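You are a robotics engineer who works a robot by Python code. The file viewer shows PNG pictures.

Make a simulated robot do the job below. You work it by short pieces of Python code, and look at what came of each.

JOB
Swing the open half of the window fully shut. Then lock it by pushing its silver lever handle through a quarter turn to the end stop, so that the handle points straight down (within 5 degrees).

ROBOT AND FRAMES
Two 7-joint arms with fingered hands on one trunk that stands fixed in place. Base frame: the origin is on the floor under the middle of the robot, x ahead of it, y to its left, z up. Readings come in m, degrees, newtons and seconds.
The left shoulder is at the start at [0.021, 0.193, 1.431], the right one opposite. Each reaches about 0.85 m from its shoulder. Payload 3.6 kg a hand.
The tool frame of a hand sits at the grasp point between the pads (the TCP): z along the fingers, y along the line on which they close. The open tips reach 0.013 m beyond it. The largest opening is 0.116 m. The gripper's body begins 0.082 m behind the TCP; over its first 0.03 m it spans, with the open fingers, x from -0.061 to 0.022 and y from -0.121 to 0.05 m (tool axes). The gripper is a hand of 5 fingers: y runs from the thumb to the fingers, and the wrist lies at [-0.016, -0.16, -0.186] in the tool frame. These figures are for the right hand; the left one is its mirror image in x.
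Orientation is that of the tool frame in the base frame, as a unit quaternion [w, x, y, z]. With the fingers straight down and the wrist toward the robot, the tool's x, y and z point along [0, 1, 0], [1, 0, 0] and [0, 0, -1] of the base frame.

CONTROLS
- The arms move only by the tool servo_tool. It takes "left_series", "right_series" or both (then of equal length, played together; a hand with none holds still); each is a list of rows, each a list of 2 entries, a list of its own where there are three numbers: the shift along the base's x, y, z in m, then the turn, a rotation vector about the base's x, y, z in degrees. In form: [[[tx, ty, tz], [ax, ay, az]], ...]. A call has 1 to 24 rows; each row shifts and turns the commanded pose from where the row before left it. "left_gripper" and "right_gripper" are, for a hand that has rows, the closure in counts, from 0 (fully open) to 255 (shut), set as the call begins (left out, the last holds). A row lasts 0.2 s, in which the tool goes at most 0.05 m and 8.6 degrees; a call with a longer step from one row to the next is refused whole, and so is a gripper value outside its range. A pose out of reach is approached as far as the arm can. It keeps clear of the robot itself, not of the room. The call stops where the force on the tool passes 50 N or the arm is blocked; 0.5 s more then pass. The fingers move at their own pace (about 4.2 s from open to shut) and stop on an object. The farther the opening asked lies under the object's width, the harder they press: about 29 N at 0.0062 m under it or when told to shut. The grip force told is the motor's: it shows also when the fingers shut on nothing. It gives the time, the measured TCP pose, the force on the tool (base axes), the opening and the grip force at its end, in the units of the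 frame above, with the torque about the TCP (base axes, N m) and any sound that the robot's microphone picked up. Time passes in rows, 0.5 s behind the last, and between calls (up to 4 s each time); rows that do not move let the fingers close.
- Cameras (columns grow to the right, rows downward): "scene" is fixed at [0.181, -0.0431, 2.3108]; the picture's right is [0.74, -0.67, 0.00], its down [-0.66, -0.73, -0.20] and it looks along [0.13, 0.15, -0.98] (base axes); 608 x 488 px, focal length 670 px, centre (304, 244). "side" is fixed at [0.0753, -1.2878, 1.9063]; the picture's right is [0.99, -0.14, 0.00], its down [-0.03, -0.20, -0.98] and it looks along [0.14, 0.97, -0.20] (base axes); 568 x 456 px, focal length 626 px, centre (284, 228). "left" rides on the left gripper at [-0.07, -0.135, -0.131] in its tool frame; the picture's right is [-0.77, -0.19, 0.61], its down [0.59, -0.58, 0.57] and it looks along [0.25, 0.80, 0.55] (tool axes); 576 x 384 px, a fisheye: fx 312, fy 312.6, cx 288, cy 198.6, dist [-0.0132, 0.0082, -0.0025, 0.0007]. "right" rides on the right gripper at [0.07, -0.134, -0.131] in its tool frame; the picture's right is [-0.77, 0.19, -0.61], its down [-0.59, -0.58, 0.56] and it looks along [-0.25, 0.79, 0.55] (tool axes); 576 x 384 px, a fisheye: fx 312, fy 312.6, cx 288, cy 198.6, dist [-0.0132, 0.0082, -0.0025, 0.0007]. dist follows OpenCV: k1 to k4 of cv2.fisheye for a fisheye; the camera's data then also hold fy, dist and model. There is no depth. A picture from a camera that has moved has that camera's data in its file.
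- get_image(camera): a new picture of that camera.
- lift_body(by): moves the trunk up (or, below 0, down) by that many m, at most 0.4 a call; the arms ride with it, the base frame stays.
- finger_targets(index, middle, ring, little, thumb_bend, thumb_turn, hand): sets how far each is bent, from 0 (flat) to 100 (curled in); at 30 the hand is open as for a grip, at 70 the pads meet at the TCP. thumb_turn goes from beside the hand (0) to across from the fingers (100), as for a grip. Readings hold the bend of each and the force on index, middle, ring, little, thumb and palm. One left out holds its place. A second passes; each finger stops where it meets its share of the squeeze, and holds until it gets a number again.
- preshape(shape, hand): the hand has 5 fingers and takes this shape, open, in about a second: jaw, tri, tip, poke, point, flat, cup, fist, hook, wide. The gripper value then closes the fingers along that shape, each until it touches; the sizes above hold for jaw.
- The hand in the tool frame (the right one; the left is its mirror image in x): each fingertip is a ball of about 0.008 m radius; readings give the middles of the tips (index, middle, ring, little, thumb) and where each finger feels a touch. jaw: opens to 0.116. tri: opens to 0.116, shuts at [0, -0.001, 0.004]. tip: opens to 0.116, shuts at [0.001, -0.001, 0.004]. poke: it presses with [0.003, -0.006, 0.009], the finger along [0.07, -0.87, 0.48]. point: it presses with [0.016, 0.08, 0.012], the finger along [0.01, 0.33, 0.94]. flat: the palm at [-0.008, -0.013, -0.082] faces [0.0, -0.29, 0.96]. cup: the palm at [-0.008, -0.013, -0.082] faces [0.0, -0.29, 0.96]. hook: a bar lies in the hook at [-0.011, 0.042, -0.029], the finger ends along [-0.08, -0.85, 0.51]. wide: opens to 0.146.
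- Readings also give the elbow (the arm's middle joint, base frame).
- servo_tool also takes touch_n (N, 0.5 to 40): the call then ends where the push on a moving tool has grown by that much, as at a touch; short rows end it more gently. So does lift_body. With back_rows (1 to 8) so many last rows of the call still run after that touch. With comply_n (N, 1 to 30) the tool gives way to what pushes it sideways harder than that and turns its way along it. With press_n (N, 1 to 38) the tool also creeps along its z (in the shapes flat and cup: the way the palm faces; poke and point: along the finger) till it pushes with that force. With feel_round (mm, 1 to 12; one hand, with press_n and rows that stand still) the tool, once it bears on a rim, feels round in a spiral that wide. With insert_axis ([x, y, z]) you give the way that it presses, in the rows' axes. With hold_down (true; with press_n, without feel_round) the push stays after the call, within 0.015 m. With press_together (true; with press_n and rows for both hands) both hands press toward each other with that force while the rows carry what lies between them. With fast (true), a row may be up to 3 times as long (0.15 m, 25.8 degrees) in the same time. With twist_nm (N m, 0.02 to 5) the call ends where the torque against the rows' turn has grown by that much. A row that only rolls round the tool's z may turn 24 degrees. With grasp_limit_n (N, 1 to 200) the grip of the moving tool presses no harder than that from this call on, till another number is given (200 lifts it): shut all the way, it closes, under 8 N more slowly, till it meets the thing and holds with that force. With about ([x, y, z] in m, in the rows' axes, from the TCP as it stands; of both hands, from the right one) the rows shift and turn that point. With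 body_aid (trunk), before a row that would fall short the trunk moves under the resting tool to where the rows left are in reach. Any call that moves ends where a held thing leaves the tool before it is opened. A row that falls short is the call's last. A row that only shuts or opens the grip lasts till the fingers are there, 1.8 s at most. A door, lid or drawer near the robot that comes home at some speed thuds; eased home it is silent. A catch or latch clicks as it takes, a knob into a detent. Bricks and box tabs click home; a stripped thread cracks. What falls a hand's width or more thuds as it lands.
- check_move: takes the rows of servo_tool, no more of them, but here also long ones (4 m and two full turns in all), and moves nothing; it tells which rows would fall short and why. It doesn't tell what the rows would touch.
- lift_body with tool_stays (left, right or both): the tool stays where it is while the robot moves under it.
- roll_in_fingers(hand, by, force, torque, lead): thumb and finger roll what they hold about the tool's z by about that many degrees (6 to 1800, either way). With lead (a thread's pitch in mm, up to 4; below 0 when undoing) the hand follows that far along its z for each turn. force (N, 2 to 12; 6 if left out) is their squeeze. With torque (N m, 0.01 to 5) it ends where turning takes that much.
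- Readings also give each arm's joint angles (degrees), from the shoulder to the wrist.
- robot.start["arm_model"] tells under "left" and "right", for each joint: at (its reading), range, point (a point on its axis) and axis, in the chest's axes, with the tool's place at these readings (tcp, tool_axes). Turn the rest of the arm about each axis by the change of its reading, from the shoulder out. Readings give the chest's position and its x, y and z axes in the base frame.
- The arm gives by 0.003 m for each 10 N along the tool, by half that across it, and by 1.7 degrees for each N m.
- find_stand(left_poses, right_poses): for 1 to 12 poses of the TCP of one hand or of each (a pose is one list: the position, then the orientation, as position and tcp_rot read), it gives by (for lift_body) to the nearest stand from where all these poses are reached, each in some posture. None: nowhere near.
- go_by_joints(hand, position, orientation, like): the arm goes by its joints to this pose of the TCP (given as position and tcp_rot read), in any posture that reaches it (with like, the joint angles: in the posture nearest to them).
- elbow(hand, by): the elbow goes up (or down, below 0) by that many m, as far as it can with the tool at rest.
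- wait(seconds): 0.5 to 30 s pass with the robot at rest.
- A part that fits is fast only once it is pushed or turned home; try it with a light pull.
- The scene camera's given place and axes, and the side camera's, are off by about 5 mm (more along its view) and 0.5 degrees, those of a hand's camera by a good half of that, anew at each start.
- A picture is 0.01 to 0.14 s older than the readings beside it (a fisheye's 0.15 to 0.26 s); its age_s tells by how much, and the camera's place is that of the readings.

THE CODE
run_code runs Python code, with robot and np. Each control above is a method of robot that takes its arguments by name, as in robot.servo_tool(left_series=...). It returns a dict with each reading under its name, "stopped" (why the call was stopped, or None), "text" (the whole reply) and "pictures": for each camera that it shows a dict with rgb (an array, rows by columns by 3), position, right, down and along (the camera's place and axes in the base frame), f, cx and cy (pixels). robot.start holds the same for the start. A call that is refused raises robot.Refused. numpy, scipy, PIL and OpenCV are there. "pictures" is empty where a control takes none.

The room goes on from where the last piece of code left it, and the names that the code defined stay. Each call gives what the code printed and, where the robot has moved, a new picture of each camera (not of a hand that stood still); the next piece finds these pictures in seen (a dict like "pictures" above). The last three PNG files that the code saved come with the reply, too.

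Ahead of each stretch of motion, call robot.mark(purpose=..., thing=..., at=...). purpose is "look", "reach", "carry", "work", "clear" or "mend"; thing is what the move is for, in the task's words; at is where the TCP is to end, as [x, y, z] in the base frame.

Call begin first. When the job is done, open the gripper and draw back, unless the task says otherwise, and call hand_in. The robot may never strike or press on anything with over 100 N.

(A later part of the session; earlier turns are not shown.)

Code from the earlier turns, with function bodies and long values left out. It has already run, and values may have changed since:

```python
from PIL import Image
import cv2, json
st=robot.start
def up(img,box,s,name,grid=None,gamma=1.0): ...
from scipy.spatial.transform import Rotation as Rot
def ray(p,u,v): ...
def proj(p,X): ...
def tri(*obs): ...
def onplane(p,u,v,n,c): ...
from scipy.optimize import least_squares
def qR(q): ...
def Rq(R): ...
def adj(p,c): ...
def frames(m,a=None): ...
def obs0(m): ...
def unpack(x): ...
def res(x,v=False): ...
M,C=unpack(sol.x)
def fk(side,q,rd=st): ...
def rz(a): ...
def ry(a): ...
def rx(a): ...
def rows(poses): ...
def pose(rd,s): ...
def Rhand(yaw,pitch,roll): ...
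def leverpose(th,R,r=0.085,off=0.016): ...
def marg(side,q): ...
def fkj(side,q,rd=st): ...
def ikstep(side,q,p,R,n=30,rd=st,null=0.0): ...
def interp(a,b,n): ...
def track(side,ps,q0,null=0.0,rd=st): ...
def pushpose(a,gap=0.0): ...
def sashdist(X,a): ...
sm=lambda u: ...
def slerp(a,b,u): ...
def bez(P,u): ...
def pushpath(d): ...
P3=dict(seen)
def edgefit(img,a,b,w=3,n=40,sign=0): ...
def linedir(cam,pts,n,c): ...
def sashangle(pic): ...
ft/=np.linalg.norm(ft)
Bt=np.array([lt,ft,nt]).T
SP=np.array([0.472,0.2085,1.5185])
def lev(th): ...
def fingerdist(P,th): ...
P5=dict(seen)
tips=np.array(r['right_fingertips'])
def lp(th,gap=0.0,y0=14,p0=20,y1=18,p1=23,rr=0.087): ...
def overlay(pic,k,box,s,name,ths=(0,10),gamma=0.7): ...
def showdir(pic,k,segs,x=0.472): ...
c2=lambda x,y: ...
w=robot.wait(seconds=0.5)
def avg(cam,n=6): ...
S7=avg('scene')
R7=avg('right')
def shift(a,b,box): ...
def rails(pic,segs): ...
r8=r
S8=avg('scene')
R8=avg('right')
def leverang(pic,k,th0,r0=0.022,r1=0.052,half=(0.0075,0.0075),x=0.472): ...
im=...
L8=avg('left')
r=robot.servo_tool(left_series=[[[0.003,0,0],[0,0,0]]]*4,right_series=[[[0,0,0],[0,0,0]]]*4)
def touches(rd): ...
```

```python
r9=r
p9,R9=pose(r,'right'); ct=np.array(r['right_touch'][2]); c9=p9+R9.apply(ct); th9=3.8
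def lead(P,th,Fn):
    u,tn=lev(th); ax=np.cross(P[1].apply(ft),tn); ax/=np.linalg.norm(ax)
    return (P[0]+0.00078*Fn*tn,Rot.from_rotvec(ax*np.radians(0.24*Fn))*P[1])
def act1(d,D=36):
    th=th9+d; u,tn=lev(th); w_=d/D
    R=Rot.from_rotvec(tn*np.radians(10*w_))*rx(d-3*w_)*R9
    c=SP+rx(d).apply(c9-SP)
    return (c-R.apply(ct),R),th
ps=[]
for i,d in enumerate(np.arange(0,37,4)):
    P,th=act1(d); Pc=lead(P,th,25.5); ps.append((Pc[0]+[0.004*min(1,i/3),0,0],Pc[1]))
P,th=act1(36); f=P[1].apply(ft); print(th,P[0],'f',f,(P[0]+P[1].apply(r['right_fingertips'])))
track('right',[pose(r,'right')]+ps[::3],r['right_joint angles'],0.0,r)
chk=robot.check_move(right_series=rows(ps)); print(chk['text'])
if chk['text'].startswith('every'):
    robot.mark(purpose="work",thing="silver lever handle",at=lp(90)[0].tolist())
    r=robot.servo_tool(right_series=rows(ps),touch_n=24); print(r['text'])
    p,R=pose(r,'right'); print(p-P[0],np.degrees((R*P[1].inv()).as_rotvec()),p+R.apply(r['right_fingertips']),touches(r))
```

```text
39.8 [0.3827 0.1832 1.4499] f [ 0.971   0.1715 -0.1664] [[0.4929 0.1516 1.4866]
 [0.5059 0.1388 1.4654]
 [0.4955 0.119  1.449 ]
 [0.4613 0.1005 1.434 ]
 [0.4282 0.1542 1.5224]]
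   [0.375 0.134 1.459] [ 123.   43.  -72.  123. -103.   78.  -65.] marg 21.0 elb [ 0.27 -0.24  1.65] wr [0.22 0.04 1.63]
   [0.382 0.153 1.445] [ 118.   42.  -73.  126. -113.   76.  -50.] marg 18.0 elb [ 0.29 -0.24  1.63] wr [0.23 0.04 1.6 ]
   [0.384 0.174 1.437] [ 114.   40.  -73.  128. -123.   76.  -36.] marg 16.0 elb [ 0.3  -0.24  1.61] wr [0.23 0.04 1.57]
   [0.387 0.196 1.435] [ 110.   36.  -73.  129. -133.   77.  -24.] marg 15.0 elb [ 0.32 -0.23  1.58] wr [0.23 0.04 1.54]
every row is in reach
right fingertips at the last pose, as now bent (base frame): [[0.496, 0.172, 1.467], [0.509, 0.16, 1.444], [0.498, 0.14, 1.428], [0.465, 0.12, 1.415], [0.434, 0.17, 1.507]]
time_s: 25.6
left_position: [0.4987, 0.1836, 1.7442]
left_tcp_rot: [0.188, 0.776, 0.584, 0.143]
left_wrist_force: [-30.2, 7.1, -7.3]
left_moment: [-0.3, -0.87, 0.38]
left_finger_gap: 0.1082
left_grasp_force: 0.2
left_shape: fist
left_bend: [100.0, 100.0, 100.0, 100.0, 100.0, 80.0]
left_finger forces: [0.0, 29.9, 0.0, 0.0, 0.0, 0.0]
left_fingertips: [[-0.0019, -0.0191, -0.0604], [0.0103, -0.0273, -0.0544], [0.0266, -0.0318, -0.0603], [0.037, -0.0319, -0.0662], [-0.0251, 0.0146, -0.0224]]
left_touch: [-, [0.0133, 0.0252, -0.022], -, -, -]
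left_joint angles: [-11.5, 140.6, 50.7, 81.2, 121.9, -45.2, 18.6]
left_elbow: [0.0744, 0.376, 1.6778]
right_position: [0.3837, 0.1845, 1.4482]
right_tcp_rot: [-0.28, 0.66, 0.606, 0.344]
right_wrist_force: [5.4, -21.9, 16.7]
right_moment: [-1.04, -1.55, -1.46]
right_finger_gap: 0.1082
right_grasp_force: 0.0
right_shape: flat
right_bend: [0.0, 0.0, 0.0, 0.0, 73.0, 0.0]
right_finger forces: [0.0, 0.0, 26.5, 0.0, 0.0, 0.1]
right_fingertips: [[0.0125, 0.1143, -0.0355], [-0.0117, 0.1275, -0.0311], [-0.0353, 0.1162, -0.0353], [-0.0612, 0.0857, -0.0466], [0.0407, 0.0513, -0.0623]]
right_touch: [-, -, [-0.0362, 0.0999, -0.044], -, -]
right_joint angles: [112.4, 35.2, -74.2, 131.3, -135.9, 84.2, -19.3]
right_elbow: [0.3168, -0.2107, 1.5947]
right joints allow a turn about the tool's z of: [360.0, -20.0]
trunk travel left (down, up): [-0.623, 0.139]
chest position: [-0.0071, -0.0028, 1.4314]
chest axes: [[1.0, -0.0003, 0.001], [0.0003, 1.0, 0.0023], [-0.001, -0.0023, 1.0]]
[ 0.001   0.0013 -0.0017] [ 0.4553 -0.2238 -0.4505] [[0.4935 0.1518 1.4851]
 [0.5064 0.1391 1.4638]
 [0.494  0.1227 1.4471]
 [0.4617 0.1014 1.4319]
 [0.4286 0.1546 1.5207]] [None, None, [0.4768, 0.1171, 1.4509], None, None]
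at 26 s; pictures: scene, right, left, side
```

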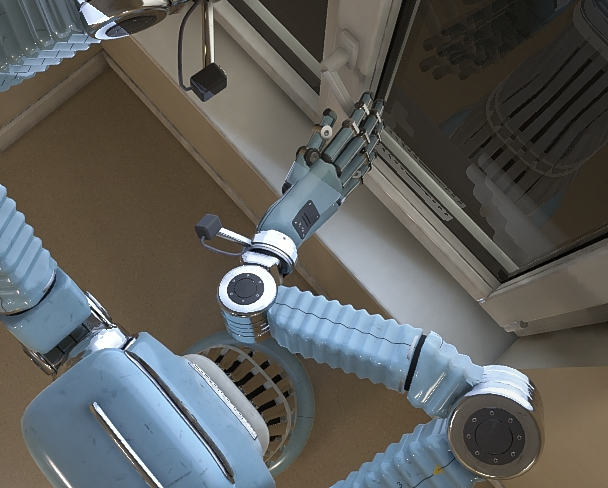

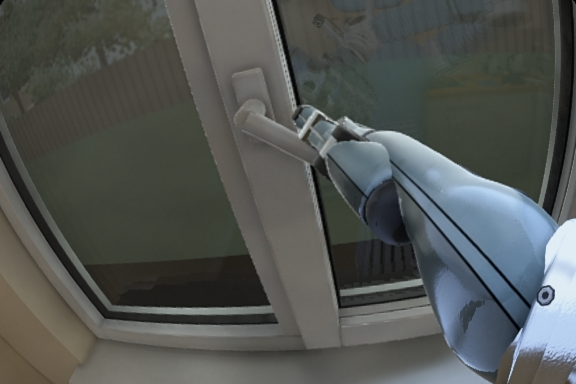

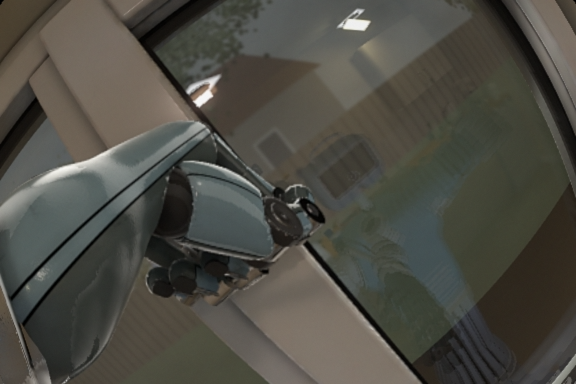

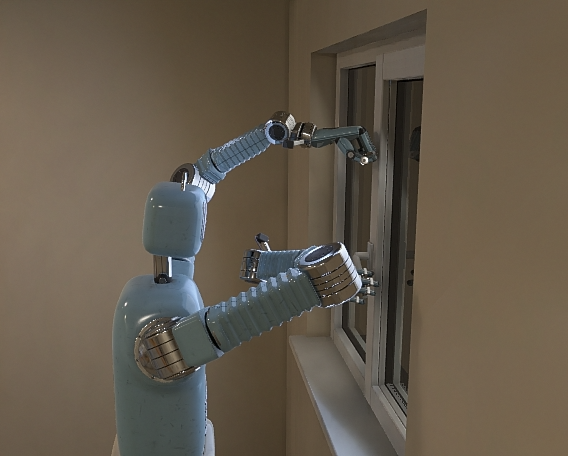

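```python
r10=r; P10=dict(seen); print(leverang(P10['right'],'right',40.5))
cmdR=ps[-1]; TH=40.5
cm=np.array([-0.012,0.105,-0.0405])
def act2(th,yaw,pit,ahead=5,gap=0.0,rr=0.109):
    u,tn=lev(th); f=(rz(yaw)*ry(pit)).apply([1,0,0])
    n=np.cross(f,u); n/=np.linalg.norm(n); n*=np.sign(n@tn); l=np.cross(f,n)
    R=Rot.from_rotvec(np.radians(ahead)*f)*Rot.from_matrix(np.array([l,f,n]).T@Bt.T)
    return (SP+rr*u-(0.0075+gap)*tn+[0.003,0,0]-R.apply(cm),R)
U=act2(TH,13,17,5,0.004)
A=lead(pose(r,'right'),TH,27)
u,tn=lev(TH); d=U[0]-A[0]; print('shift',d,'along tn',d@tn,'along u',d@u,'turn',np.degrees((U[1]*A[1].inv()).as_rotvec()))
N=7; ps=[A]
for i in range(1,N+1):
    s=sm(i/N); ps.append((bez([A[0],A[0]+(d@tn)*tn*1.05+[-0.006,0,0],A[0]+(d@tn)*tn*1.1+[-0.008,0,0],U[0]],s),slerp(A[1],U[1],sm(min(1,i/(N-2))))))
def act3(th): w_=(th-TH)/(90-TH); return act2(th,9+9*w_,12+14*w_,5)
arc=[lead(act3(th),th,28) for th in (TH,50,60,70,80,90)]+[lead(act3(90),90,45)]
for th in (TH,60,75,90): P=act3(th); print(th,(P[0]+P[1].apply(tips)).round(3).tolist())
track('right',[pose(r,'right'),U]+arc,r['right_joint angles'],0.0,r)
chk=robot.check_move(right_series=rows(ps+arc)); print(chk['text'])
```

```text
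[([0.472, 0.1746, 1.5021], 45.74, 0.00101), ([0.472, 0.187, 1.4873], 41.35, 6e-05)]
shift [-0.0137 -0.0404  0.0096] along tn -0.033544109538103606 along u 0.024483736319220357 turn [-7.4769  1.1518  0.9275]
40.5 [[0.487, 0.14, 1.468], [0.499, 0.125, 1.447], [0.486, 0.107, 1.433], [0.453, 0.083, 1.422], [0.422, 0.148, 1.504]]
60 [[0.49, 0.162, 1.446], [0.498, 0.154, 1.419], [0.482, 0.14, 1.402], [0.447, 0.121, 1.391], [0.431, 0.158, 1.492]]
75 [[0.492, 0.183, 1.434], [0.497, 0.181, 1.405], [0.479, 0.171, 1.388], [0.442, 0.156, 1.378], [0.44, 0.171, 1.485]]
90 [[0.495, 0.206, 1.427], [0.496, 0.21, 1.398], [0.475, 0.205, 1.382], [0.436, 0.194, 1.374], [0.449, 0.185, 1.482]]
   [0.37  0.158 1.442] [ 113.   42.  -71.  132. -122.   77.  -31.] marg 12.0 elb [ 0.3  -0.26  1.61] wr [0.21 0.02 1.57]
   [0.375 0.181 1.413] [ 111.   37.  -74.  130. -128.   77.  -29.] marg 14.0 elb [ 0.31 -0.23  1.59] wr [0.22 0.04 1.54]
   [0.374 0.199 1.417] [ 107.   36.  -73.  129. -132.   74.  -22.] marg 15.0 elb [ 0.32 -0.23  1.57] wr [0.23 0.04 1.53]
   [0.374 0.218 1.424] [ 103.   34.  -71.  128. -136.   72.  -16.] marg 16.0 elb [ 0.33 -0.23  1.55] wr [0.23 0.04 1.53]
   [0.377 0.236 1.434] [  99.   32.  -69.  126. -140.   71.  -10.] marg 18.0 elb [ 0.34 -0.22  1.53] wr [0.24 0.05 1.52]
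   [0.381 0.254 1.447] [  96.   29.  -66.  123. -143.   70.   -3.] marg 21.0 elb [ 0.34 -0.21  1.51] wr [0.25 0.06 1.52]
   [0.388 0.271 1.463] [  94.   25.  -64.  120. -146.   70.    3.] marg 18.0 elb [ 0.34 -0.2   1.49] wr [0.25 0.08 1.52]
   [0.388 0.284 1.463] [  92.   25.  -64.  118. -147.   64.    1.] marg 17.0 elb [ 0.34 -0.2   1.48] wr [0.26 0.08 1.52]
every row is in reach
right fingertips at the last pose, as now bent (base frame): [[0.498, 0.26, 1.431], [0.499, 0.266, 1.402], [0.479, 0.261, 1.387], [0.442, 0.245, 1.376], [0.456, 0.229, 1.483]]
at 26 s; pictures: scene, side
```

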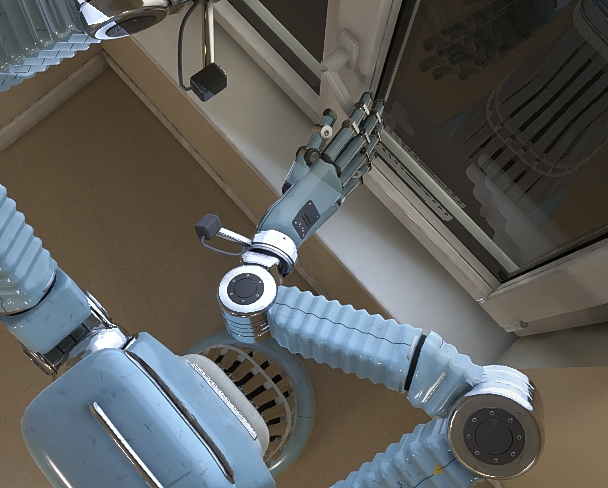

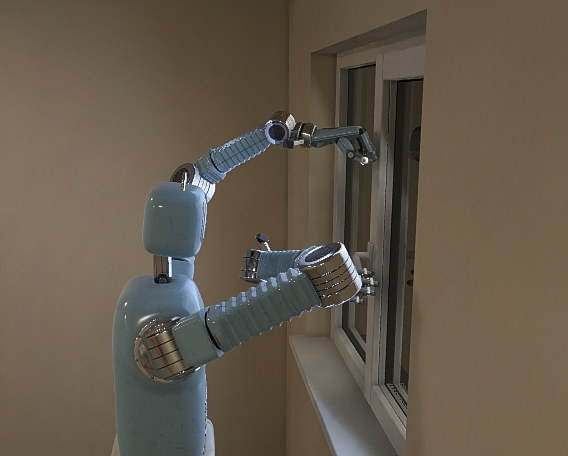

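```python
ls=[[[-0.010*(sm(i/N)-sm((i-1)/N)),0,0],[0,0,0]] for i in range(1,N+1)]
robot.mark(purpose="mend",thing="silver lever handle",at=U[0].tolist())
r=robot.servo_tool(right_series=rows(ps),left_series=ls); print(r['text'])
p,R=pose(r,'right'); print(p-U[0],np.degrees((R*U[1].inv()).as_rotvec()),p+R.apply(r['right_fingertips']),touches(r))
```

```text
time_s: 27.6
left_position: [0.4949, 0.1853, 1.743]
left_tcp_rot: [0.184, 0.781, 0.58, 0.141]
left_wrist_force: [-17.8, 0.0, -4.0]
left_moment: [-0.02, -0.51, 0.19]
left_finger_gap: 0.1082
left_grasp_force: 0.0
left_shape: fist
left_bend: [100.0, 99.0, 100.0, 100.0, 100.0, 80.0]
left_finger forces: [0.0, 18.3, 0.1, 0.0, 0.0, 0.0]
left_fingertips: [[-0.0019, -0.0191, -0.0604], [0.0098, -0.0254, -0.0514], [0.0266, -0.0318, -0.0603], [0.037, -0.0319, -0.0662], [-0.0252, 0.0143, -0.0233]]
left_touch: [-, [0.0136, 0.028, -0.0221], -, -, -]
left_joint angles: [-10.6, 140.1, 51.0, 81.9, 122.0, -46.3, 18.4]
left_elbow: [0.0734, 0.3761, 1.678]
right_position: [0.3704, 0.1554, 1.4507]
right_tcp_rot: [-0.271, 0.664, 0.64, 0.277]
right_wrist_force: [3.9, -4.1, 3.1]
right_moment: [-0.16, -0.39, -0.19]
right_finger_gap: 0.1082
right_grasp_force: 0.0
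right_shape: flat
right_bend: [0.0, 0.0, 3.0, 0.0, 73.0, 0.0]
right_finger forces: [0.1, 0.0, 5.9, 0.0, 0.0, 0.0]
right_fingertips: [[0.0125, 0.1143, -0.0355], [-0.0117, 0.1275, -0.0311], [-0.0371, 0.1109, -0.0292], [-0.0612, 0.0857, -0.0466], [0.0407, 0.0513, -0.0623]]
right_touch: [-, -, [-0.0362, 0.1089, -0.025], -, -]
right_joint angles: [113.6, 43.1, -70.5, 134.6, -124.2, 79.3, -29.0]
right_elbow: [0.3045, -0.2546, 1.6083]
left joints allow a turn about the tool's z of: [40.0, -30.0]
right joints allow a turn about the tool's z of: [360.0, -200.0]
trunk travel left (down, up): [-0.623, 0.139]
chest position: [-0.0034, -0.0003, 1.4316]
chest axes: [[1.0, -0.0003, -0.002], [0.0003, 1.0, 0.0003], [0.002, -0.0003, 1.0]]
[ 0.0004 -0.0024  0.0089] [ 0.883  -2.8387 -0.5752] [[0.4842 0.1348 1.4839]
 [0.4968 0.1206 1.4634]
 [0.4796 0.1048 1.444 ]
 [0.4534 0.0764 1.4391]
 [0.4215 0.1376 1.5231]] [None, None, [0.4777, 0.1085, 1.4418], None, None]
at 28 s; pictures: scene, right, side
```

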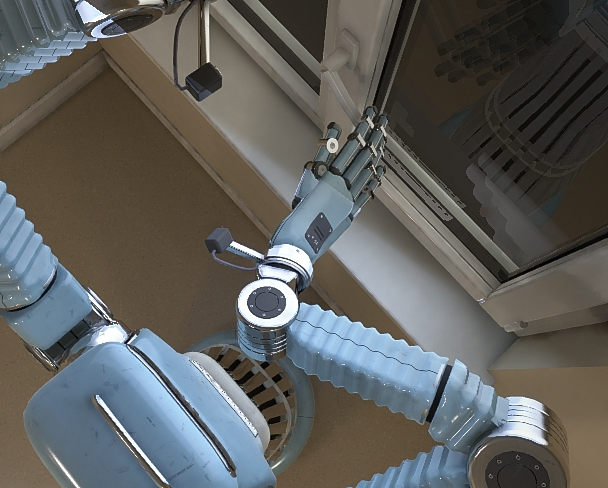

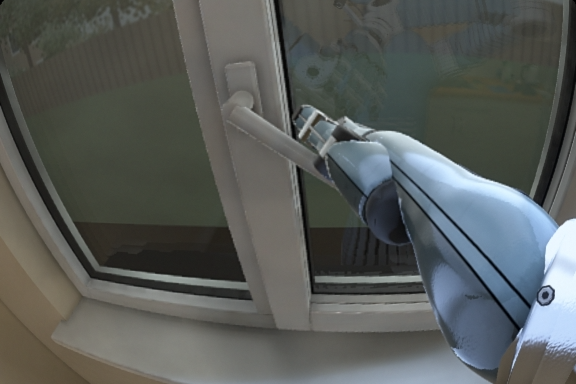

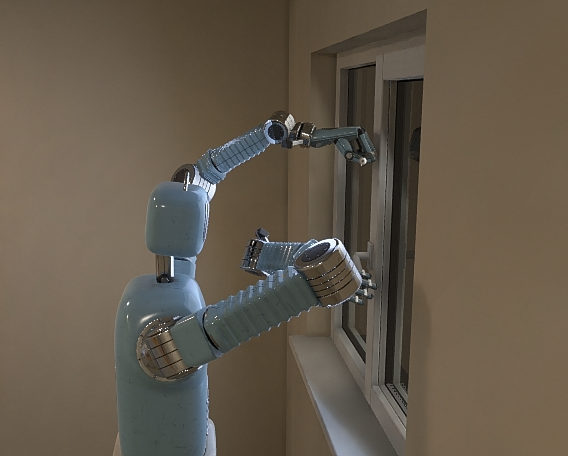

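```python
r11=r; TH=41
A=lead(pose(r,'right'),TH,5.5); u,tn=lev(TH)
def act3(th): w_=(th-TH)/(90-TH); return act2(th,9+9*w_,12+14*w_,5,rr=0.113)
ps=[A,(A[0]+0.004*u,A[1]),lead(act3(TH),TH,0)]
ps[2]=(ps[2][0]-0.004*tn,slerp(A[1],lead(act3(TH),TH,26)[1],0.3))
B=lead(act3(TH),TH,26)
# keep the finger's place while the lead builds up
c0=A[0]+A[1].apply(cm); c1=B[0]+B[1].apply(cm); d=c1-c0; print('u',d@u,'tn',d@tn,'x',d[0])
ps=[A]
for i in range(1,8):
    s=i/7; R=slerp(A[1],B[1],s); c=c0+(d-(d@tn)*tn)*min(1,s*3.5)+(d@tn)*tn*max(0,(i-1)/6)**1.25
    ps.append((c-R.apply(cm),R))
ps+=[lead(act3(th),th,26) for th in np.linspace(TH,79,11)[1:]]
chk=robot.check_move(right_series=rows(ps+[lead(act3(90),90,45)])); print(chk['text'])
if chk['text'].startswith('every'):
    robot.mark(purpose="work",thing="silver lever handle",at=act3(90)[0].tolist())
    r=robot.servo_tool(right_series=rows(ps),touch_n=38); print(r['text']); cmdR=ps[-1]; P=act3(79)
    p,R=pose(r,'right'); print(p-P[0],np.degrees((R*P[1].inv()).as_rotvec()),p+R.apply(r['right_fingertips']),touches(r))
```

```text
u 0.010254165023683396 tn 0.04235750384707249 x 0.004563428177358775
every row is in reach
right fingertips at the last pose, as now bent (base frame): [[0.497, 0.262, 1.419], [0.498, 0.268, 1.39], [0.472, 0.267, 1.375], [0.44, 0.245, 1.365], [0.457, 0.23, 1.472]]
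time_s: 33.2
left_position: [0.4979, 0.1795, 1.7434]
left_tcp_rot: [0.182, 0.779, 0.583, 0.14]
left_wrist_force: [-11.9, 4.0, -0.5]
left_moment: [-0.11, -0.36, 0.14]
left_finger_gap: 0.1082
left_grasp_force: 0.0
left_shape: fist
left_bend: [100.0, 100.0, 100.0, 100.0, 100.0, 80.0]
left_finger forces: [0.0, 11.5, 0.1, 0.0, 0.1, 0.0]
left_fingertips: [[-0.003, -0.0198, -0.0606], [0.0102, -0.0269, -0.0547], [0.0266, -0.0318, -0.0603], [0.037, -0.0319, -0.0662], [-0.0247, 0.0128, -0.0233]]
left_touch: [-, [0.0149, 0.0251, -0.0221], -, -, -]
left_joint angles: [-10.7, 140.1, 50.9, 81.3, 122.1, -46.6, 18.3]
left_elbow: [0.0729, 0.3772, 1.6792]
right_position: [0.3886, 0.226, 1.4465]
right_tcp_rot: [-0.509, 0.646, 0.438, 0.364]
right_wrist_force: [1.6, -32.4, 6.6]
right_moment: [-1.25, -0.73, -2.83]
right_finger_gap: 0.0001
right_grasp_force: 0.1
right_shape: flat
right_bend: [0.0, 0.0, 0.0, 0.0, 74.0, 0.0]
right_finger forces: [10.0, 29.9, 0.0, 0.0, 0.0, 0.1]
right_fingertips: [[0.0132, 0.1158, -0.0371], [-0.0108, 0.1304, -0.0353], [-0.0356, 0.1166, -0.0352], [-0.0612, 0.0857, -0.0466], [0.0407, 0.0513, -0.0623]]
right_touch: [[0.0114, 0.0911, -0.0461], [-0.0133, 0.1006, -0.0467], -, -, -]
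right_joint angles: [100.2, 28.9, -67.1, 126.5, -141.4, 79.9, 1.1]
right_elbow: [0.3425, -0.2021, 1.5244]
right joints allow a turn about the tool's z of: [330.0, -10.0]
trunk travel left (down, up): [-0.623, 0.139]
chest position: [-0.0015, -0.0074, 1.4309]
chest axes: [[1.0, -0.0034, -0.0026], [0.0034, 1.0, 0.0053], [0.0026, -0.0053, 1.0]]
[ 0.008  -0.0041  0.0008] [ 0.4926  0.3806 -1.2145] [[0.5007 0.1809 1.4275]
 [0.506  0.1766 1.4001]
 [0.4843 0.1732 1.3821]
 [0.4461 0.1601 1.3716]
 [0.4494 0.1681 1.4799]] [[0.4767, 0.1742, 1.4361], [0.4769, 0.1679, 1.4104], None, None, None]
at 33 s; pictures: scene, right, left, side
```

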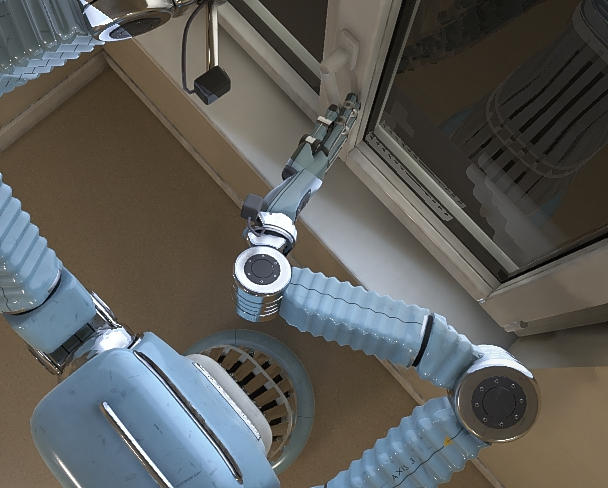

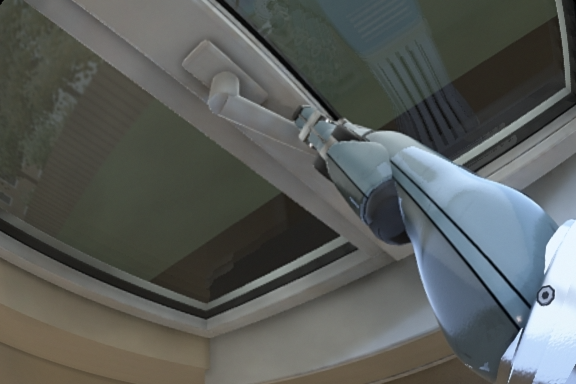

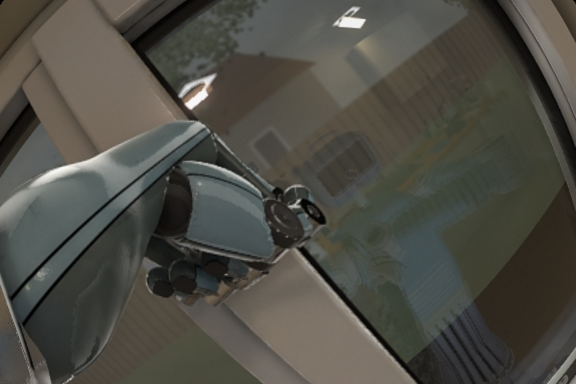

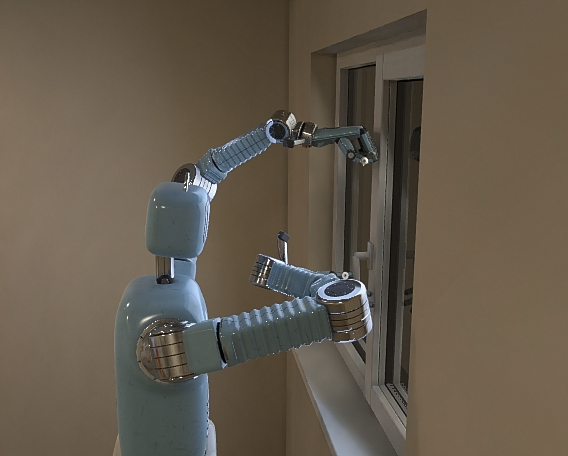

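```python
r12=r; print(leverang(seen['right'],'right',73.5,0.015,0.04))
p12,R12=pose(r,'right'); ct=np.array(r['right_touch'][1]); c12=p12+R12.apply(ct); TH=73.5
f=R12.apply(ft); u,tn=lev(TH); ya=np.degrees(np.arctan2(f[1],f[0])); pa=np.degrees(np.arcsin(-f[2]))
ah=np.degrees((R12*act2(TH,ya,pa,0)[1].inv()).as_rotvec()@f); print(ya,pa,ah)
def act4(s):
    th=TH+(90-TH)*s**1.3; e=1-(1-s)**1.6
    R=act2(th,ya+(26-ya)*e,pa+(31-pa)*e,ah+1*s)[1]
    c=SP+rx(th-TH).apply(c12-SP)+[-0.0015*e,0,0]
    return (c-R.apply(ct),R),th
N=8; ps=[]
for i in range(N+1):
    P,th=act4(i/N); Pc=lead(P,th,33+2*i/N); ps.append((Pc[0]+[-0.003*min(1,i/2),0,0],Pc[1]))
    print(round(th,1),(P[0]+P[1].apply(r['right_fingertips']))[[0,1,4]].round(4).tolist())
chk=robot.check_move(right_series=rows(ps+[lead(P,90,48)])); print(chk['text'])
if chk['text'].startswith('every'):
    robot.mark(purpose="work",thing="silver lever handle",at=P[0].tolist())
    r=robot.servo_tool(right_series=rows(ps),touch_n=15); print(r['text']); cmdR=ps[-1]
    p,R=pose(r,'right'); print(p-P[0],np.degrees((R*P[1].inv()).as_rotvec()),p+R.apply(r['right_fingertips']),touches(r))
```

```text
[([0.472, 0.1912, 1.4967], 73.59, 4e-05), ([0.472, 0.2103, 1.4879], 73.37, 7e-05)]
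15.009378783095002 23.092337293404732 11.169783126526488
73.5 [[0.5007, 0.1809, 1.4275], [0.506, 0.1766, 1.4001], [0.4494, 0.1681, 1.4799]]
74.6 [[0.5006, 0.1835, 1.4261], [0.5051, 0.1796, 1.3986], [0.4513, 0.1686, 1.48]]
76.2 [[0.5005, 0.1867, 1.4246], [0.5043, 0.1835, 1.3968], [0.4534, 0.1698, 1.4797]]
78.1 [[0.5006, 0.1904, 1.423], [0.5035, 0.1878, 1.3951], [0.4554, 0.1715, 1.4792]]
80.2 [[0.5007, 0.1943, 1.4215], [0.5028, 0.1924, 1.3935], [0.4575, 0.1737, 1.4785]]
82.5 [[0.5009, 0.1984, 1.4201], [0.5022, 0.1973, 1.392], [0.4595, 0.1761, 1.4778]]
84.9 [[0.5012, 0.2027, 1.4189], [0.5017, 0.2024, 1.3907], [0.4613, 0.1788, 1.4771]]
87.4 [[0.5016, 0.207, 1.4179], [0.5013, 0.2076, 1.3898], [0.463, 0.1816, 1.4763]]
90.0 [[0.5021, 0.2113, 1.4172], [0.5012, 0.2129, 1.3891], [0.4644, 0.1844, 1.4756]]
every row is in reach
right fingertips at the last pose, as now bent (base frame): [[0.496, 0.27, 1.418], [0.494, 0.274, 1.39], [0.469, 0.27, 1.377], [0.434, 0.251, 1.37], [0.463, 0.232, 1.474]]
time_s: 34.9
left_position: [0.4965, 0.1835, 1.7438]
left_tcp_rot: [0.184, 0.777, 0.585, 0.142]
left_wrist_force: [-13.5, 3.4, 0.0]
left_moment: [-0.11, -0.35, 0.2]
left_finger_gap: 0.1082
left_grasp_force: 0.2
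left_shape: fist
left_bend: [100.0, 100.0, 100.0, 100.0, 100.0, 80.0]
left_finger forces: [0.0, 12.3, 0.0, 0.0, 0.0, 0.1]
left_fingertips: [[-0.003, -0.0198, -0.0606], [0.0097, -0.0254, -0.053], [0.0266, -0.0318, -0.0603], [0.037, -0.0319, -0.0662], [-0.0247, 0.0128, -0.0233]]
left_touch: [-, [0.014, 0.0254, -0.0222], -, -, -]
left_joint angles: [-9.7, 139.5, 50.6, 82.2, 121.2, -46.6, 19.2]
left_elbow: [0.0688, 0.3798, 1.6754]
right_position: [0.3983, 0.2221, 1.4596]
right_tcp_rot: [-0.546, 0.651, 0.397, 0.348]
right_wrist_force: [7.0, -18.3, 2.7]
right_moment: [-0.99, -0.55, -1.06]
right_finger_gap: 0.108
right_grasp_force: 0.0
right_shape: flat
right_bend: [2.0, 4.0, 0.0, 0.0, 74.0, 0.0]
right_finger forces: [1.1, 20.1, 0.0, 0.0, 0.1, 0.0]
right_fingertips: [[0.0133, 0.1116, -0.0323], [-0.0113, 0.1223, -0.0207], [-0.0361, 0.1166, -0.0346], [-0.0612, 0.0857, -0.0466], [0.0407, 0.0513, -0.0623]]
right_touch: [[0.018, 0.1217, -0.031], [-0.0132, 0.0969, -0.0389], -, -, -]
right_joint angles: [99.5, 31.0, -63.5, 125.0, -136.1, 77.4, 2.1]
right_elbow: [0.345, -0.2137, 1.5275]
right joints allow a turn about the tool's z of: [310.0, -20.0]
trunk travel left (down, up): [-0.623, 0.14]
chest position: [0.001, -0.0062, 1.4301]
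chest axes: [[1.0, -0.001, -0.0044], [0.001, 1.0, 0.0045], [0.0044, -0.0045, 1.0]]
stopped in row 6 (right hand): the force on the tool changed by as much as was asked; the commanded pose now lies on the row's line, as far along as the tool got
[ 0.0022 -0.0213 -0.0096] [-8.9362 -7.0862 -3.3939] [[0.5036 0.1821 1.4282]
 [0.5025 0.1892 1.3998]
 [0.4861 0.1726 1.3826]
 [0.4471 0.1601 1.3757]
 [0.4611 0.1616 1.4835]] [[0.5148, 0.1831, 1.4277], [0.4785, 0.1733, 1.4121], None, None, None]
at 35 s; pictures: scene, right, left, side
```

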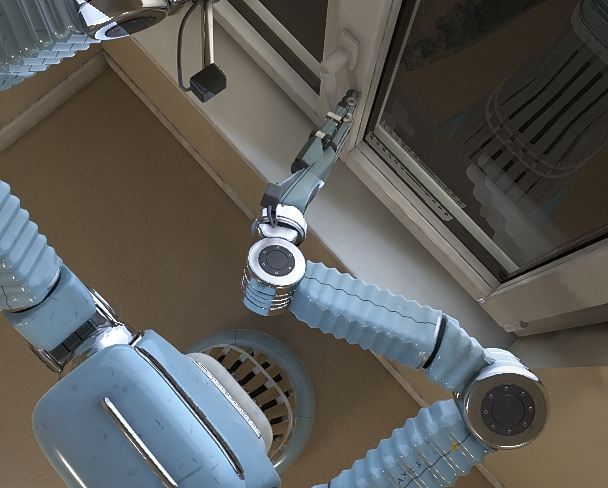

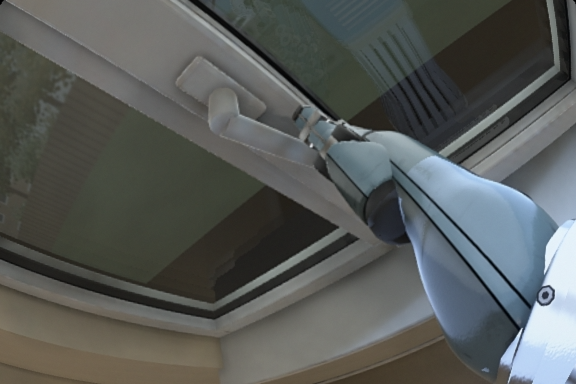

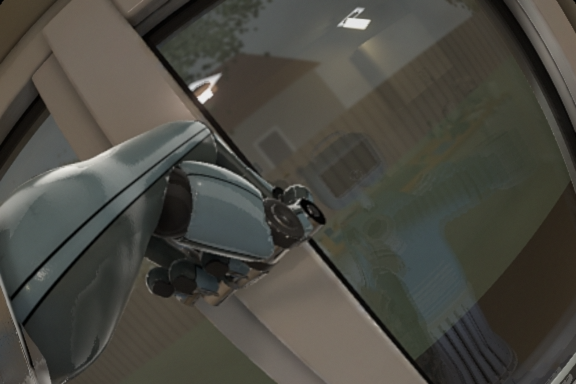

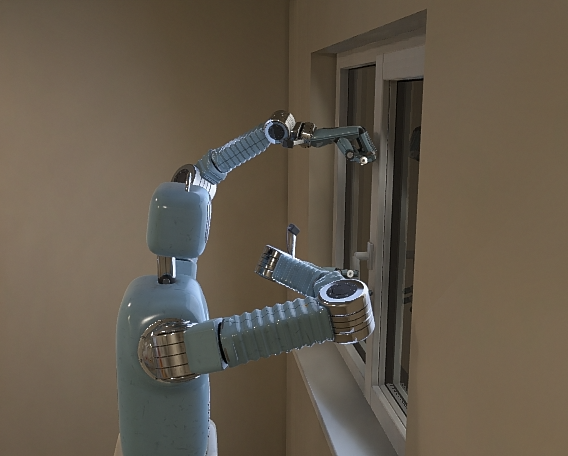

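```python
r13=r; P13=dict(seen); print(leverang(P13['right'],'right',75,0.015,0.04))
def inc(a,b): return (b[0]-a[0],b[1]*a[1].inv())
def act3o(th): w_=(th-41)/(49); return act2(th,9+9*w_,12+14*w_,5,rr=0.113)
a0=lead(*act1(0),25.5); a1=lead(*act1(36),25.5); a1=(a1[0]+[0.004,0,0],a1[1])
incs=[(np.array([0,0.0036,-0.024]),Rot.identity()),(np.zeros(3),Rot.identity()),inc(a0,a1),inc(lead(pose(r10,'right'),40.5,27),U),inc(lead(pose(r11,'right'),41,5.5),lead(act3o(79),79,26))]
rds=[w,r8,r9,r10,r11,r12]
def unload(rd,c,W=None):
    P,Rm,pts,J=fkj('right',rd['right_joint angles'],rd)
    W=np.r_[rd['right_wrist_force'],rd['right_moment']] if W is None else W
    d=J@(np.radians(c[:7])*(J.T@W)); p,R=pose(rd,'right')
    Cx=np.array(rd['chest axes']).T; ch=np.array(rd['chest position']); loc=Cx.T@(p-ch)
    dt=p-(np.array(st['chest axes']).T@loc+st['chest position'])
    return (p-d[:3]-c[7]*dt,Rot.from_rotvec(-d[3:])*R)
def rs(c):
    out=[]
    for a,b,(dp,dR) in zip(rds[:-1],rds[1:],incs):
        e=inc(unload(a,c),unload(b,c)); out+=list((e[0]-dp)/0.001)+list(np.degrees((e[1]*dR.inv()).as_rotvec())/0.3)
    return np.r_[out,(c[:7]-np.array([.05,.05,.1,.1,.5,.5,.5]))/np.array([.05,.05,.1,.1,.5,.5,.5])]
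so=least_squares(rs,np.array([.05,.05,.1,.1,.5,.5,.5,.5]),bounds=(0,[3]*7+[1])); CC=so.x; print(CC); print(so.fun[:30].reshape(5,6).round(1))
for rd in (r12,r13):
    P=unload(rd,CC); p,R=pose(rd,'right'); print(P[0],P[0]-p,np.degrees((P[1]*R.inv()).as_rotvec()),(P[0]+P[1].apply(tips))[:2])
overlay(P13['right'],'right',(170,40,370,220),5,'a.png',ths=(75,90))
up(P13['scene']['rgb'],(290,20,400,170),7,'b.png',10,0.7)
```

```text
[([0.472, 0.1915, 1.4973], 75.16, 5e-05), ([0.472, 0.2087, 1.4887], 77.14, 8e-05)]
[0.0951 0.     0.     0.     0.3011 0.5639 0.7536 1.    ]
[[-1.4 -0.1  2.8 -0.6 -4.7 -1.6]
 [ 0.6 -0.  -1.5  0.1  2.3  2.1]
 [-1.  -6.3  7.2  0.4  0.1  1.6]
 [ 5.3 -0.4  0.6  0.2  0.1  2.5]
 [-7.1 -0.   5.1 -1.4  1.4 -6.2]]
[0.3755 0.2503 1.4471] [-0.0131  0.0243  0.0006] [1.5585 0.8658 4.7334] [[0.4899 0.2159 1.4248]
 [0.493  0.2165 1.396 ]]
[0.3887 0.2386 1.4622] [-0.0096  0.0165  0.0026] [1.3353 0.6278 2.8645] [[0.4987 0.2006 1.4271]
 [0.499  0.2025 1.3981]]
at 35 s; pictures: a.png, b.png
```

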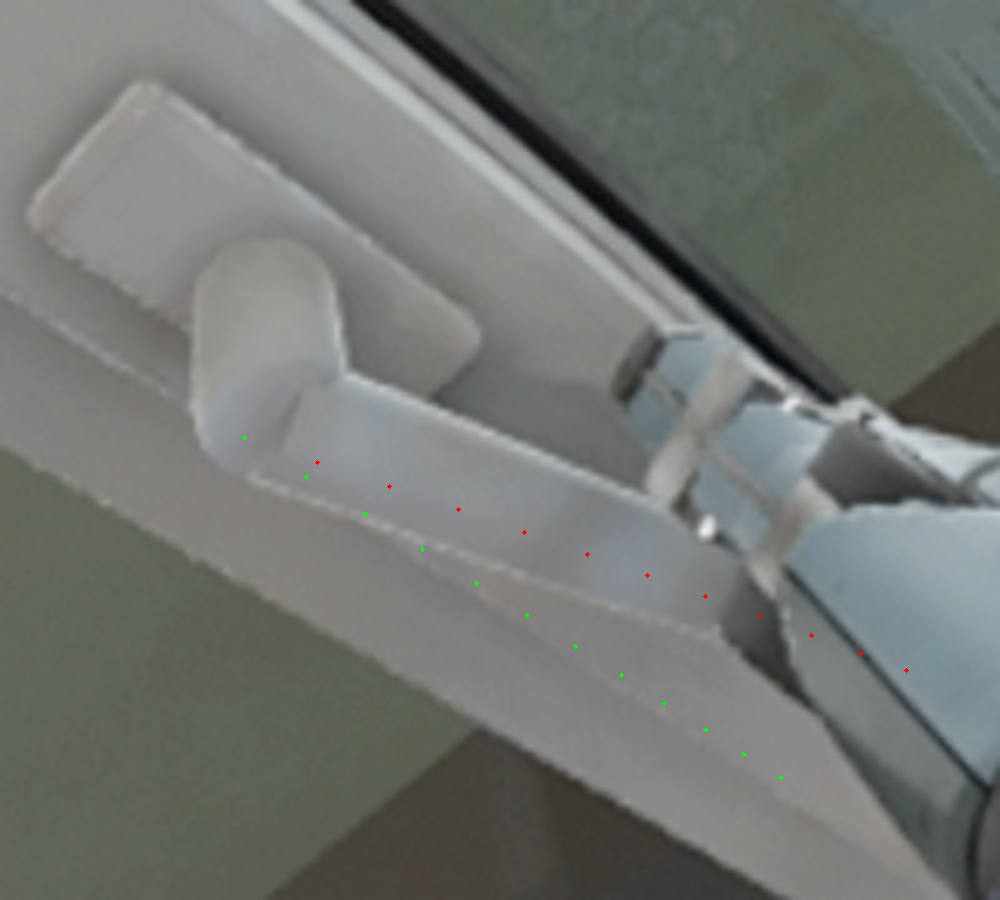

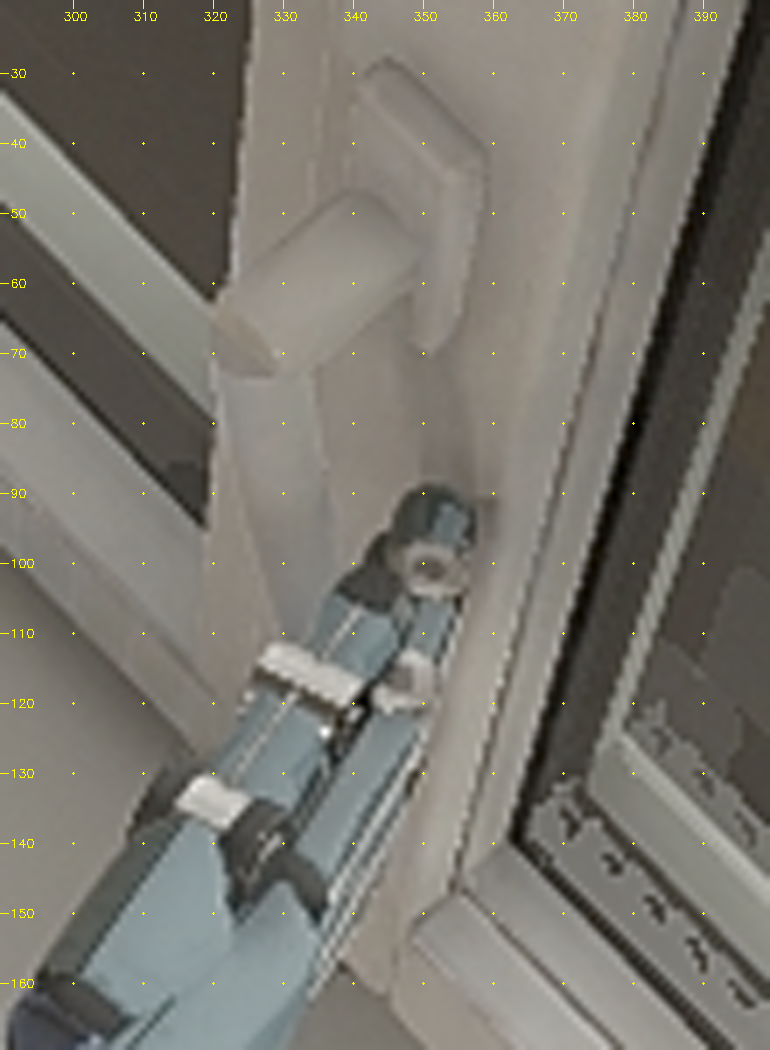

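```python
TH=76; u,tn=lev(TH)
A=unload(r13,CC); U=act2(TH,19,24,8,0.003,rr=0.113); U=(U[0]+[-0.002,0,0],U[1])
c0=A[0]+A[1].apply(cm); c1=U[0]+U[1].apply(cm); d=c1-c0; print(d,d@tn,d@u,(U[0]+U[1].apply(tips))[:3])
N=5; ps=[A]
for i in range(1,N+1):
    s=sm(i/N); R=slerp(A[1],U[1],s); c=bez([c0,c0+(d@tn)*tn,c1],s); ps.append((c-R.apply(cm),R))
robot.mark(purpose="mend",thing="silver lever handle",at=U[0].tolist())
r=robot.servo_tool(right_series=rows(ps)); print(r['text'])
p,R=pose(r,'right'); print(p-U[0],np.degrees((R*U[1].inv()).as_rotvec()),p+R.apply(r['right_fingertips']),touches(r))
```

```text
[-0.0056 -0.0223  0.001 ] -0.021889475532354527 0.0044455821001034256 [[0.491  0.1805 1.4293]
 [0.4942 0.18   1.4004]
 [0.4753 0.1704 1.384 ]]
time_s: 36.4
left_position: [0.4969, 0.1837, 1.7441]
left_tcp_rot: [0.185, 0.779, 0.581, 0.142]
left_wrist_force: [-8.6, -2.6, 1.5]
left_moment: [0.09, -0.25, 0.02]
left_finger_gap: 0.1082
left_grasp_force: 0.0
left_shape: fist
left_bend: [100.0, 100.0, 100.0, 100.0, 100.0, 80.0]
left_finger forces: [0.0, 7.7, 0.1, 0.0, 0.1, 0.0]
left_fingertips: [[-0.003, -0.0198, -0.0606], [0.0102, -0.0267, -0.0536], [0.0266, -0.0318, -0.0603], [0.037, -0.0319, -0.0662], [-0.0247, 0.0128, -0.0233]]
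left_touch: [-, [0.0142, 0.0245, -0.0218], -, -, -]
left_joint angles: [-10.4, 140.2, 51.1, 81.7, 122.0, -46.2, 18.5]
left_elbow: [0.0743, 0.3762, 1.6786]
right_position: [0.3806, 0.2112, 1.4488]
right_tcp_rot: [-0.519, 0.63, 0.465, 0.342]
right_wrist_force: [3.0, -3.1, 2.4]
right_moment: [-0.25, -0.41, -0.18]
right_finger_gap: 0.108
right_grasp_force: 0.0
right_shape: flat
right_bend: [0.0, 2.0, 0.0, 0.0, 74.0, 0.0]
right_finger forces: [0.0, 5.4, 0.0, 0.0, 0.0, 0.0]
right_fingertips: [[0.0134, 0.115, -0.0362], [-0.0115, 0.1252, -0.026], [-0.0361, 0.1166, -0.0346], [-0.0612, 0.0857, -0.0466], [0.0407, 0.0513, -0.0623]]
right_touch: [-, [-0.0131, 0.1048, -0.0357], -, -, -]
right_joint angles: [98.0, 35.0, -65.3, 131.1, -139.4, 75.0, -2.8]
right_elbow: [0.3422, -0.2353, 1.5216]
right joints allow a turn about the tool's z of: [330.0, -10.0]
trunk travel left (down, up): [-0.623, 0.14]
chest position: [0.0002, -0.0014, 1.4295]
chest axes: [[1.0, 0.0009, -0.004], [-0.0008, 1.0, 0.0012], [0.004, -0.0012, 1.0]]
[ 0.0037 -0.0056 -0.0011] [ 0.0877 -0.8696  0.3592] [[0.4952 0.1758 1.4306]
 [0.496  0.1797 1.4021]
 [0.4801 0.1659 1.3845]
 [0.4433 0.1493 1.3746]
 [0.4457 0.1586 1.4829]] [None, [0.4767, 0.1705, 1.4097], None, None, None]
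at 36 s; pictures: scene, right, side
```

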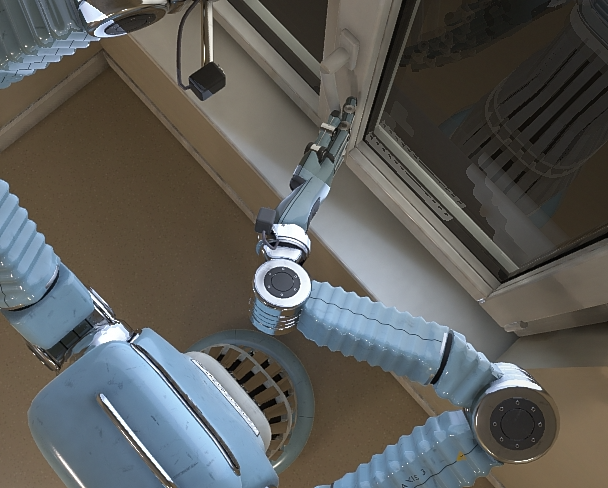

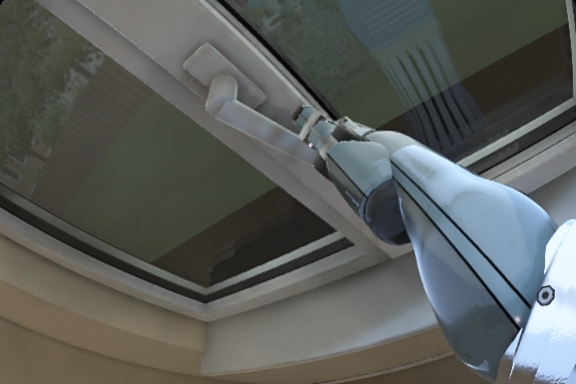

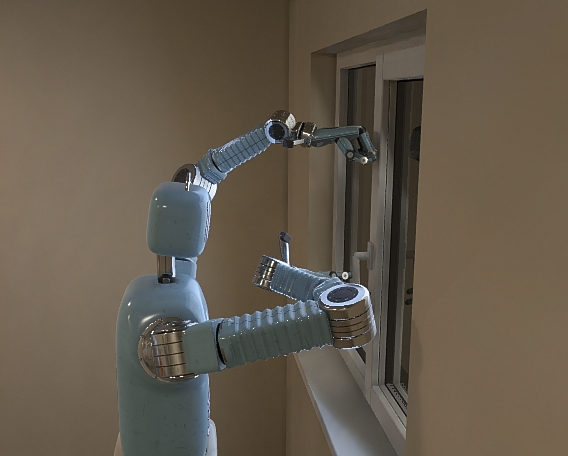

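```python
r14=r; p14,R14=pose(r,'right'); ct0=np.array(r['right_touch'][1]); c14=p14+R14.apply(ct0); ct1=np.array([-0.0131,0.108,-0.0445]); TH=76
def act5(th):
    R=act2(th,18,24,11)[1]; c=SP+rx(th-TH).apply(c14+[0,0.002,0]-SP)
    return (c-R.apply(ct1),R)
def lead2(P,th,k):
    u,tn=lev(th); ax=np.cross([1,0,0],tn)
    return (P[0]+k*(0.0215*tn+[-0.011,0,0]),Rot.from_rotvec(ax*np.radians(5.5*k))*P[1])
A=(p14,R14); B=lead2(act5(TH),TH,1)
ps=[A]+interp(A,B,6)+[lead2(act5(th),th,1) for th in np.linspace(TH,90,6)[1:]]
P=act5(90); print((P[0]+P[1].apply(r12['right_fingertips'])))
chk=robot.check_move(right_series=rows(ps+[lead2(P,90,1.5)])); print(chk['text'])
if chk['text'].startswith('every'):
    robot.mark(purpose="work",thing="silver lever handle",at=P[0].tolist())
    r=robot.servo_tool(right_series=rows(ps),touch_n=40); print(r['text']); cmdR=ps[-1]
    p,R=pose(r,'right'); print(p-P[0],np.degrees((R*P[1].inv()).as_rotvec()),p+R.apply(r['right_fingertips']),touches(r))
```

```text
[[0.4958 0.2053 1.4246]
 [0.4985 0.2076 1.3966]
 [0.4753 0.2099 1.3805]
 [0.4355 0.2019 1.3709]
 [0.4482 0.1824 1.4771]]
every row is in reach
right fingertips at the last pose, as now bent (base frame): [[0.48, 0.259, 1.42], [0.476, 0.27, 1.394], [0.459, 0.261, 1.376], [0.421, 0.246, 1.368], [0.438, 0.228, 1.474]]
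time_s: 39.6
left_position: [0.4982, 0.1791, 1.745]
left_tcp_rot: [0.186, 0.778, 0.583, 0.141]
left_wrist_force: [-12.3, 2.6, 0.2]
left_moment: [-0.13, -0.38, 0.18]
left_finger_gap: 0.1082
left_grasp_force: 0.0
left_shape: fist
left_bend: [100.0, 100.0, 100.0, 100.0, 100.0, 80.0]
left_finger forces: [0.0, 12.0, 0.1, 0.0, 0.0, 0.0]
left_fingertips: [[-0.003, -0.0198, -0.0606], [0.0102, -0.0267, -0.0536], [0.0266, -0.0318, -0.0603], [0.037, -0.0319, -0.0662], [-0.0247, 0.0128, -0.0233]]
left_touch: [-, [0.0141, 0.0248, -0.0226], -, -, -]
left_joint angles: [-9.9, 139.7, 50.6, 82.1, 121.3, -46.4, 19.2]
left_elbow: [0.0717, 0.3797, 1.6765]
right_position: [0.3886, 0.2491, 1.4593]
right_tcp_rot: [-0.581, 0.619, 0.353, 0.394]
right_wrist_force: [9.7, -33.9, 0.2]
right_moment: [-1.63, -0.55, -2.46]
right_finger_gap: 0.108
right_grasp_force: 0.0
right_shape: flat
right_bend: [1.0, 0.0, 0.0, 0.0, 74.0, 0.0]
right_finger forces: [11.2, 24.1, 0.0, 0.1, 0.0, 0.1]
right_fingertips: [[0.0132, 0.1133, -0.0343], [-0.0111, 0.13, -0.0334], [-0.0361, 0.1166, -0.0346], [-0.0612, 0.0857, -0.0466], [0.0407, 0.0513, -0.0623]]
right_touch: [[0.0123, 0.0945, -0.0444], [-0.0111, 0.1084, -0.0433], -, -, -]
right_joint angles: [96.9, 22.7, -64.6, 124.0, -148.0, 82.5, 11.7]
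right_elbow: [0.3495, -0.1761, 1.4987]
right joints allow a turn about the tool's z of: [270.0, -10.0]
trunk travel left (down, up): [-0.623, 0.14]
chest position: [-0.0002, -0.0064, 1.4306]
chest axes: [[1.0, -0.0055, -0.0044], [0.0055, 1.0, 0.0054], [0.0044, -0.0055, 1.0]]
heard: thud
[-0.0007 -0.0008 -0.0055] [-2.3405  0.1203  0.083 ] [[0.4931 0.206  1.4217]
 [0.4974 0.2061 1.3925]
 [0.4743 0.2065 1.376 ]
 [0.4347 0.1974 1.3673]
 [0.4476 0.1822 1.4741]] [[0.4751, 0.1974, 1.4293], [0.4773, 0.1979, 1.4022], None, None, None]
at 40 s; pictures: scene, right, left, side
```

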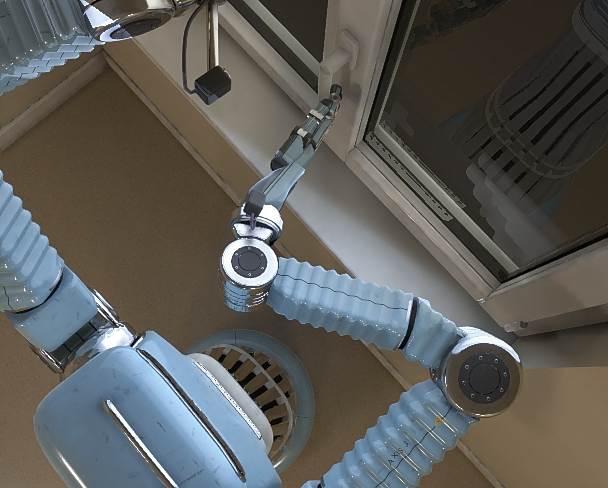

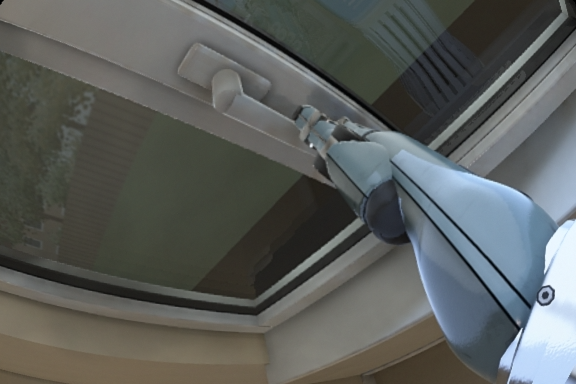

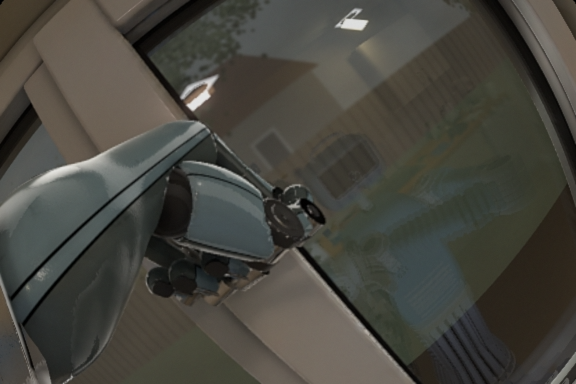

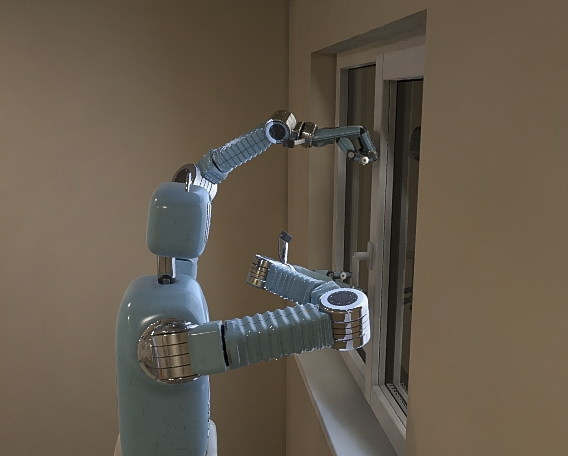

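```python
r15=r; R15=avg('right'); S15=avg('scene'); D15=avg('side')
print(leverang(R15,'right',89.5,0.012,0.05)); print(leverang(R15,'right',89.5,0.012,0.07))
print('sash',shift(P3['scene']['rgb'],S15['rgb'],(330,15,400,48)))
cam=adj(R15,C['right'])
for y in (0.2375,):
    a,b=proj(cam,np.array([[0.5145,y,1.58],[0.5145,y,1.40]]))-.5
    m,d,e=linedir(cam,edgefit(R15['rgb'],a,b,w=3),[1,0,0],0.5145); d*=-np.sign(d[2]); print('stile',m,np.degrees(np.arctan2(-d[2],-d[1])),e)
overlay(R15,'right',(160,30,370,220),6,'a.png',ths=(85,90))
up(D15['rgb'],(330,225,400,325),10,'b.png',10,0.7)
```

```text
[([0.472, 0.1984, 1.4899], 90.2, 4e-05), ([0.472, 0.2186, 1.4858], 89.98, 4e-05)]
[([0.472, 0.1985, 1.485], 90.42, 0.00015), ([0.472, 0.2186, 1.4785], 89.95, 6e-05)]
sash (array([ 0.01, -0.03], dtype=float32), 0.997)
stile [0.5145 0.2387 1.4982] 91.31049592813066 0.0007371725768891275
at 40 s; pictures: a.png, b.png
```

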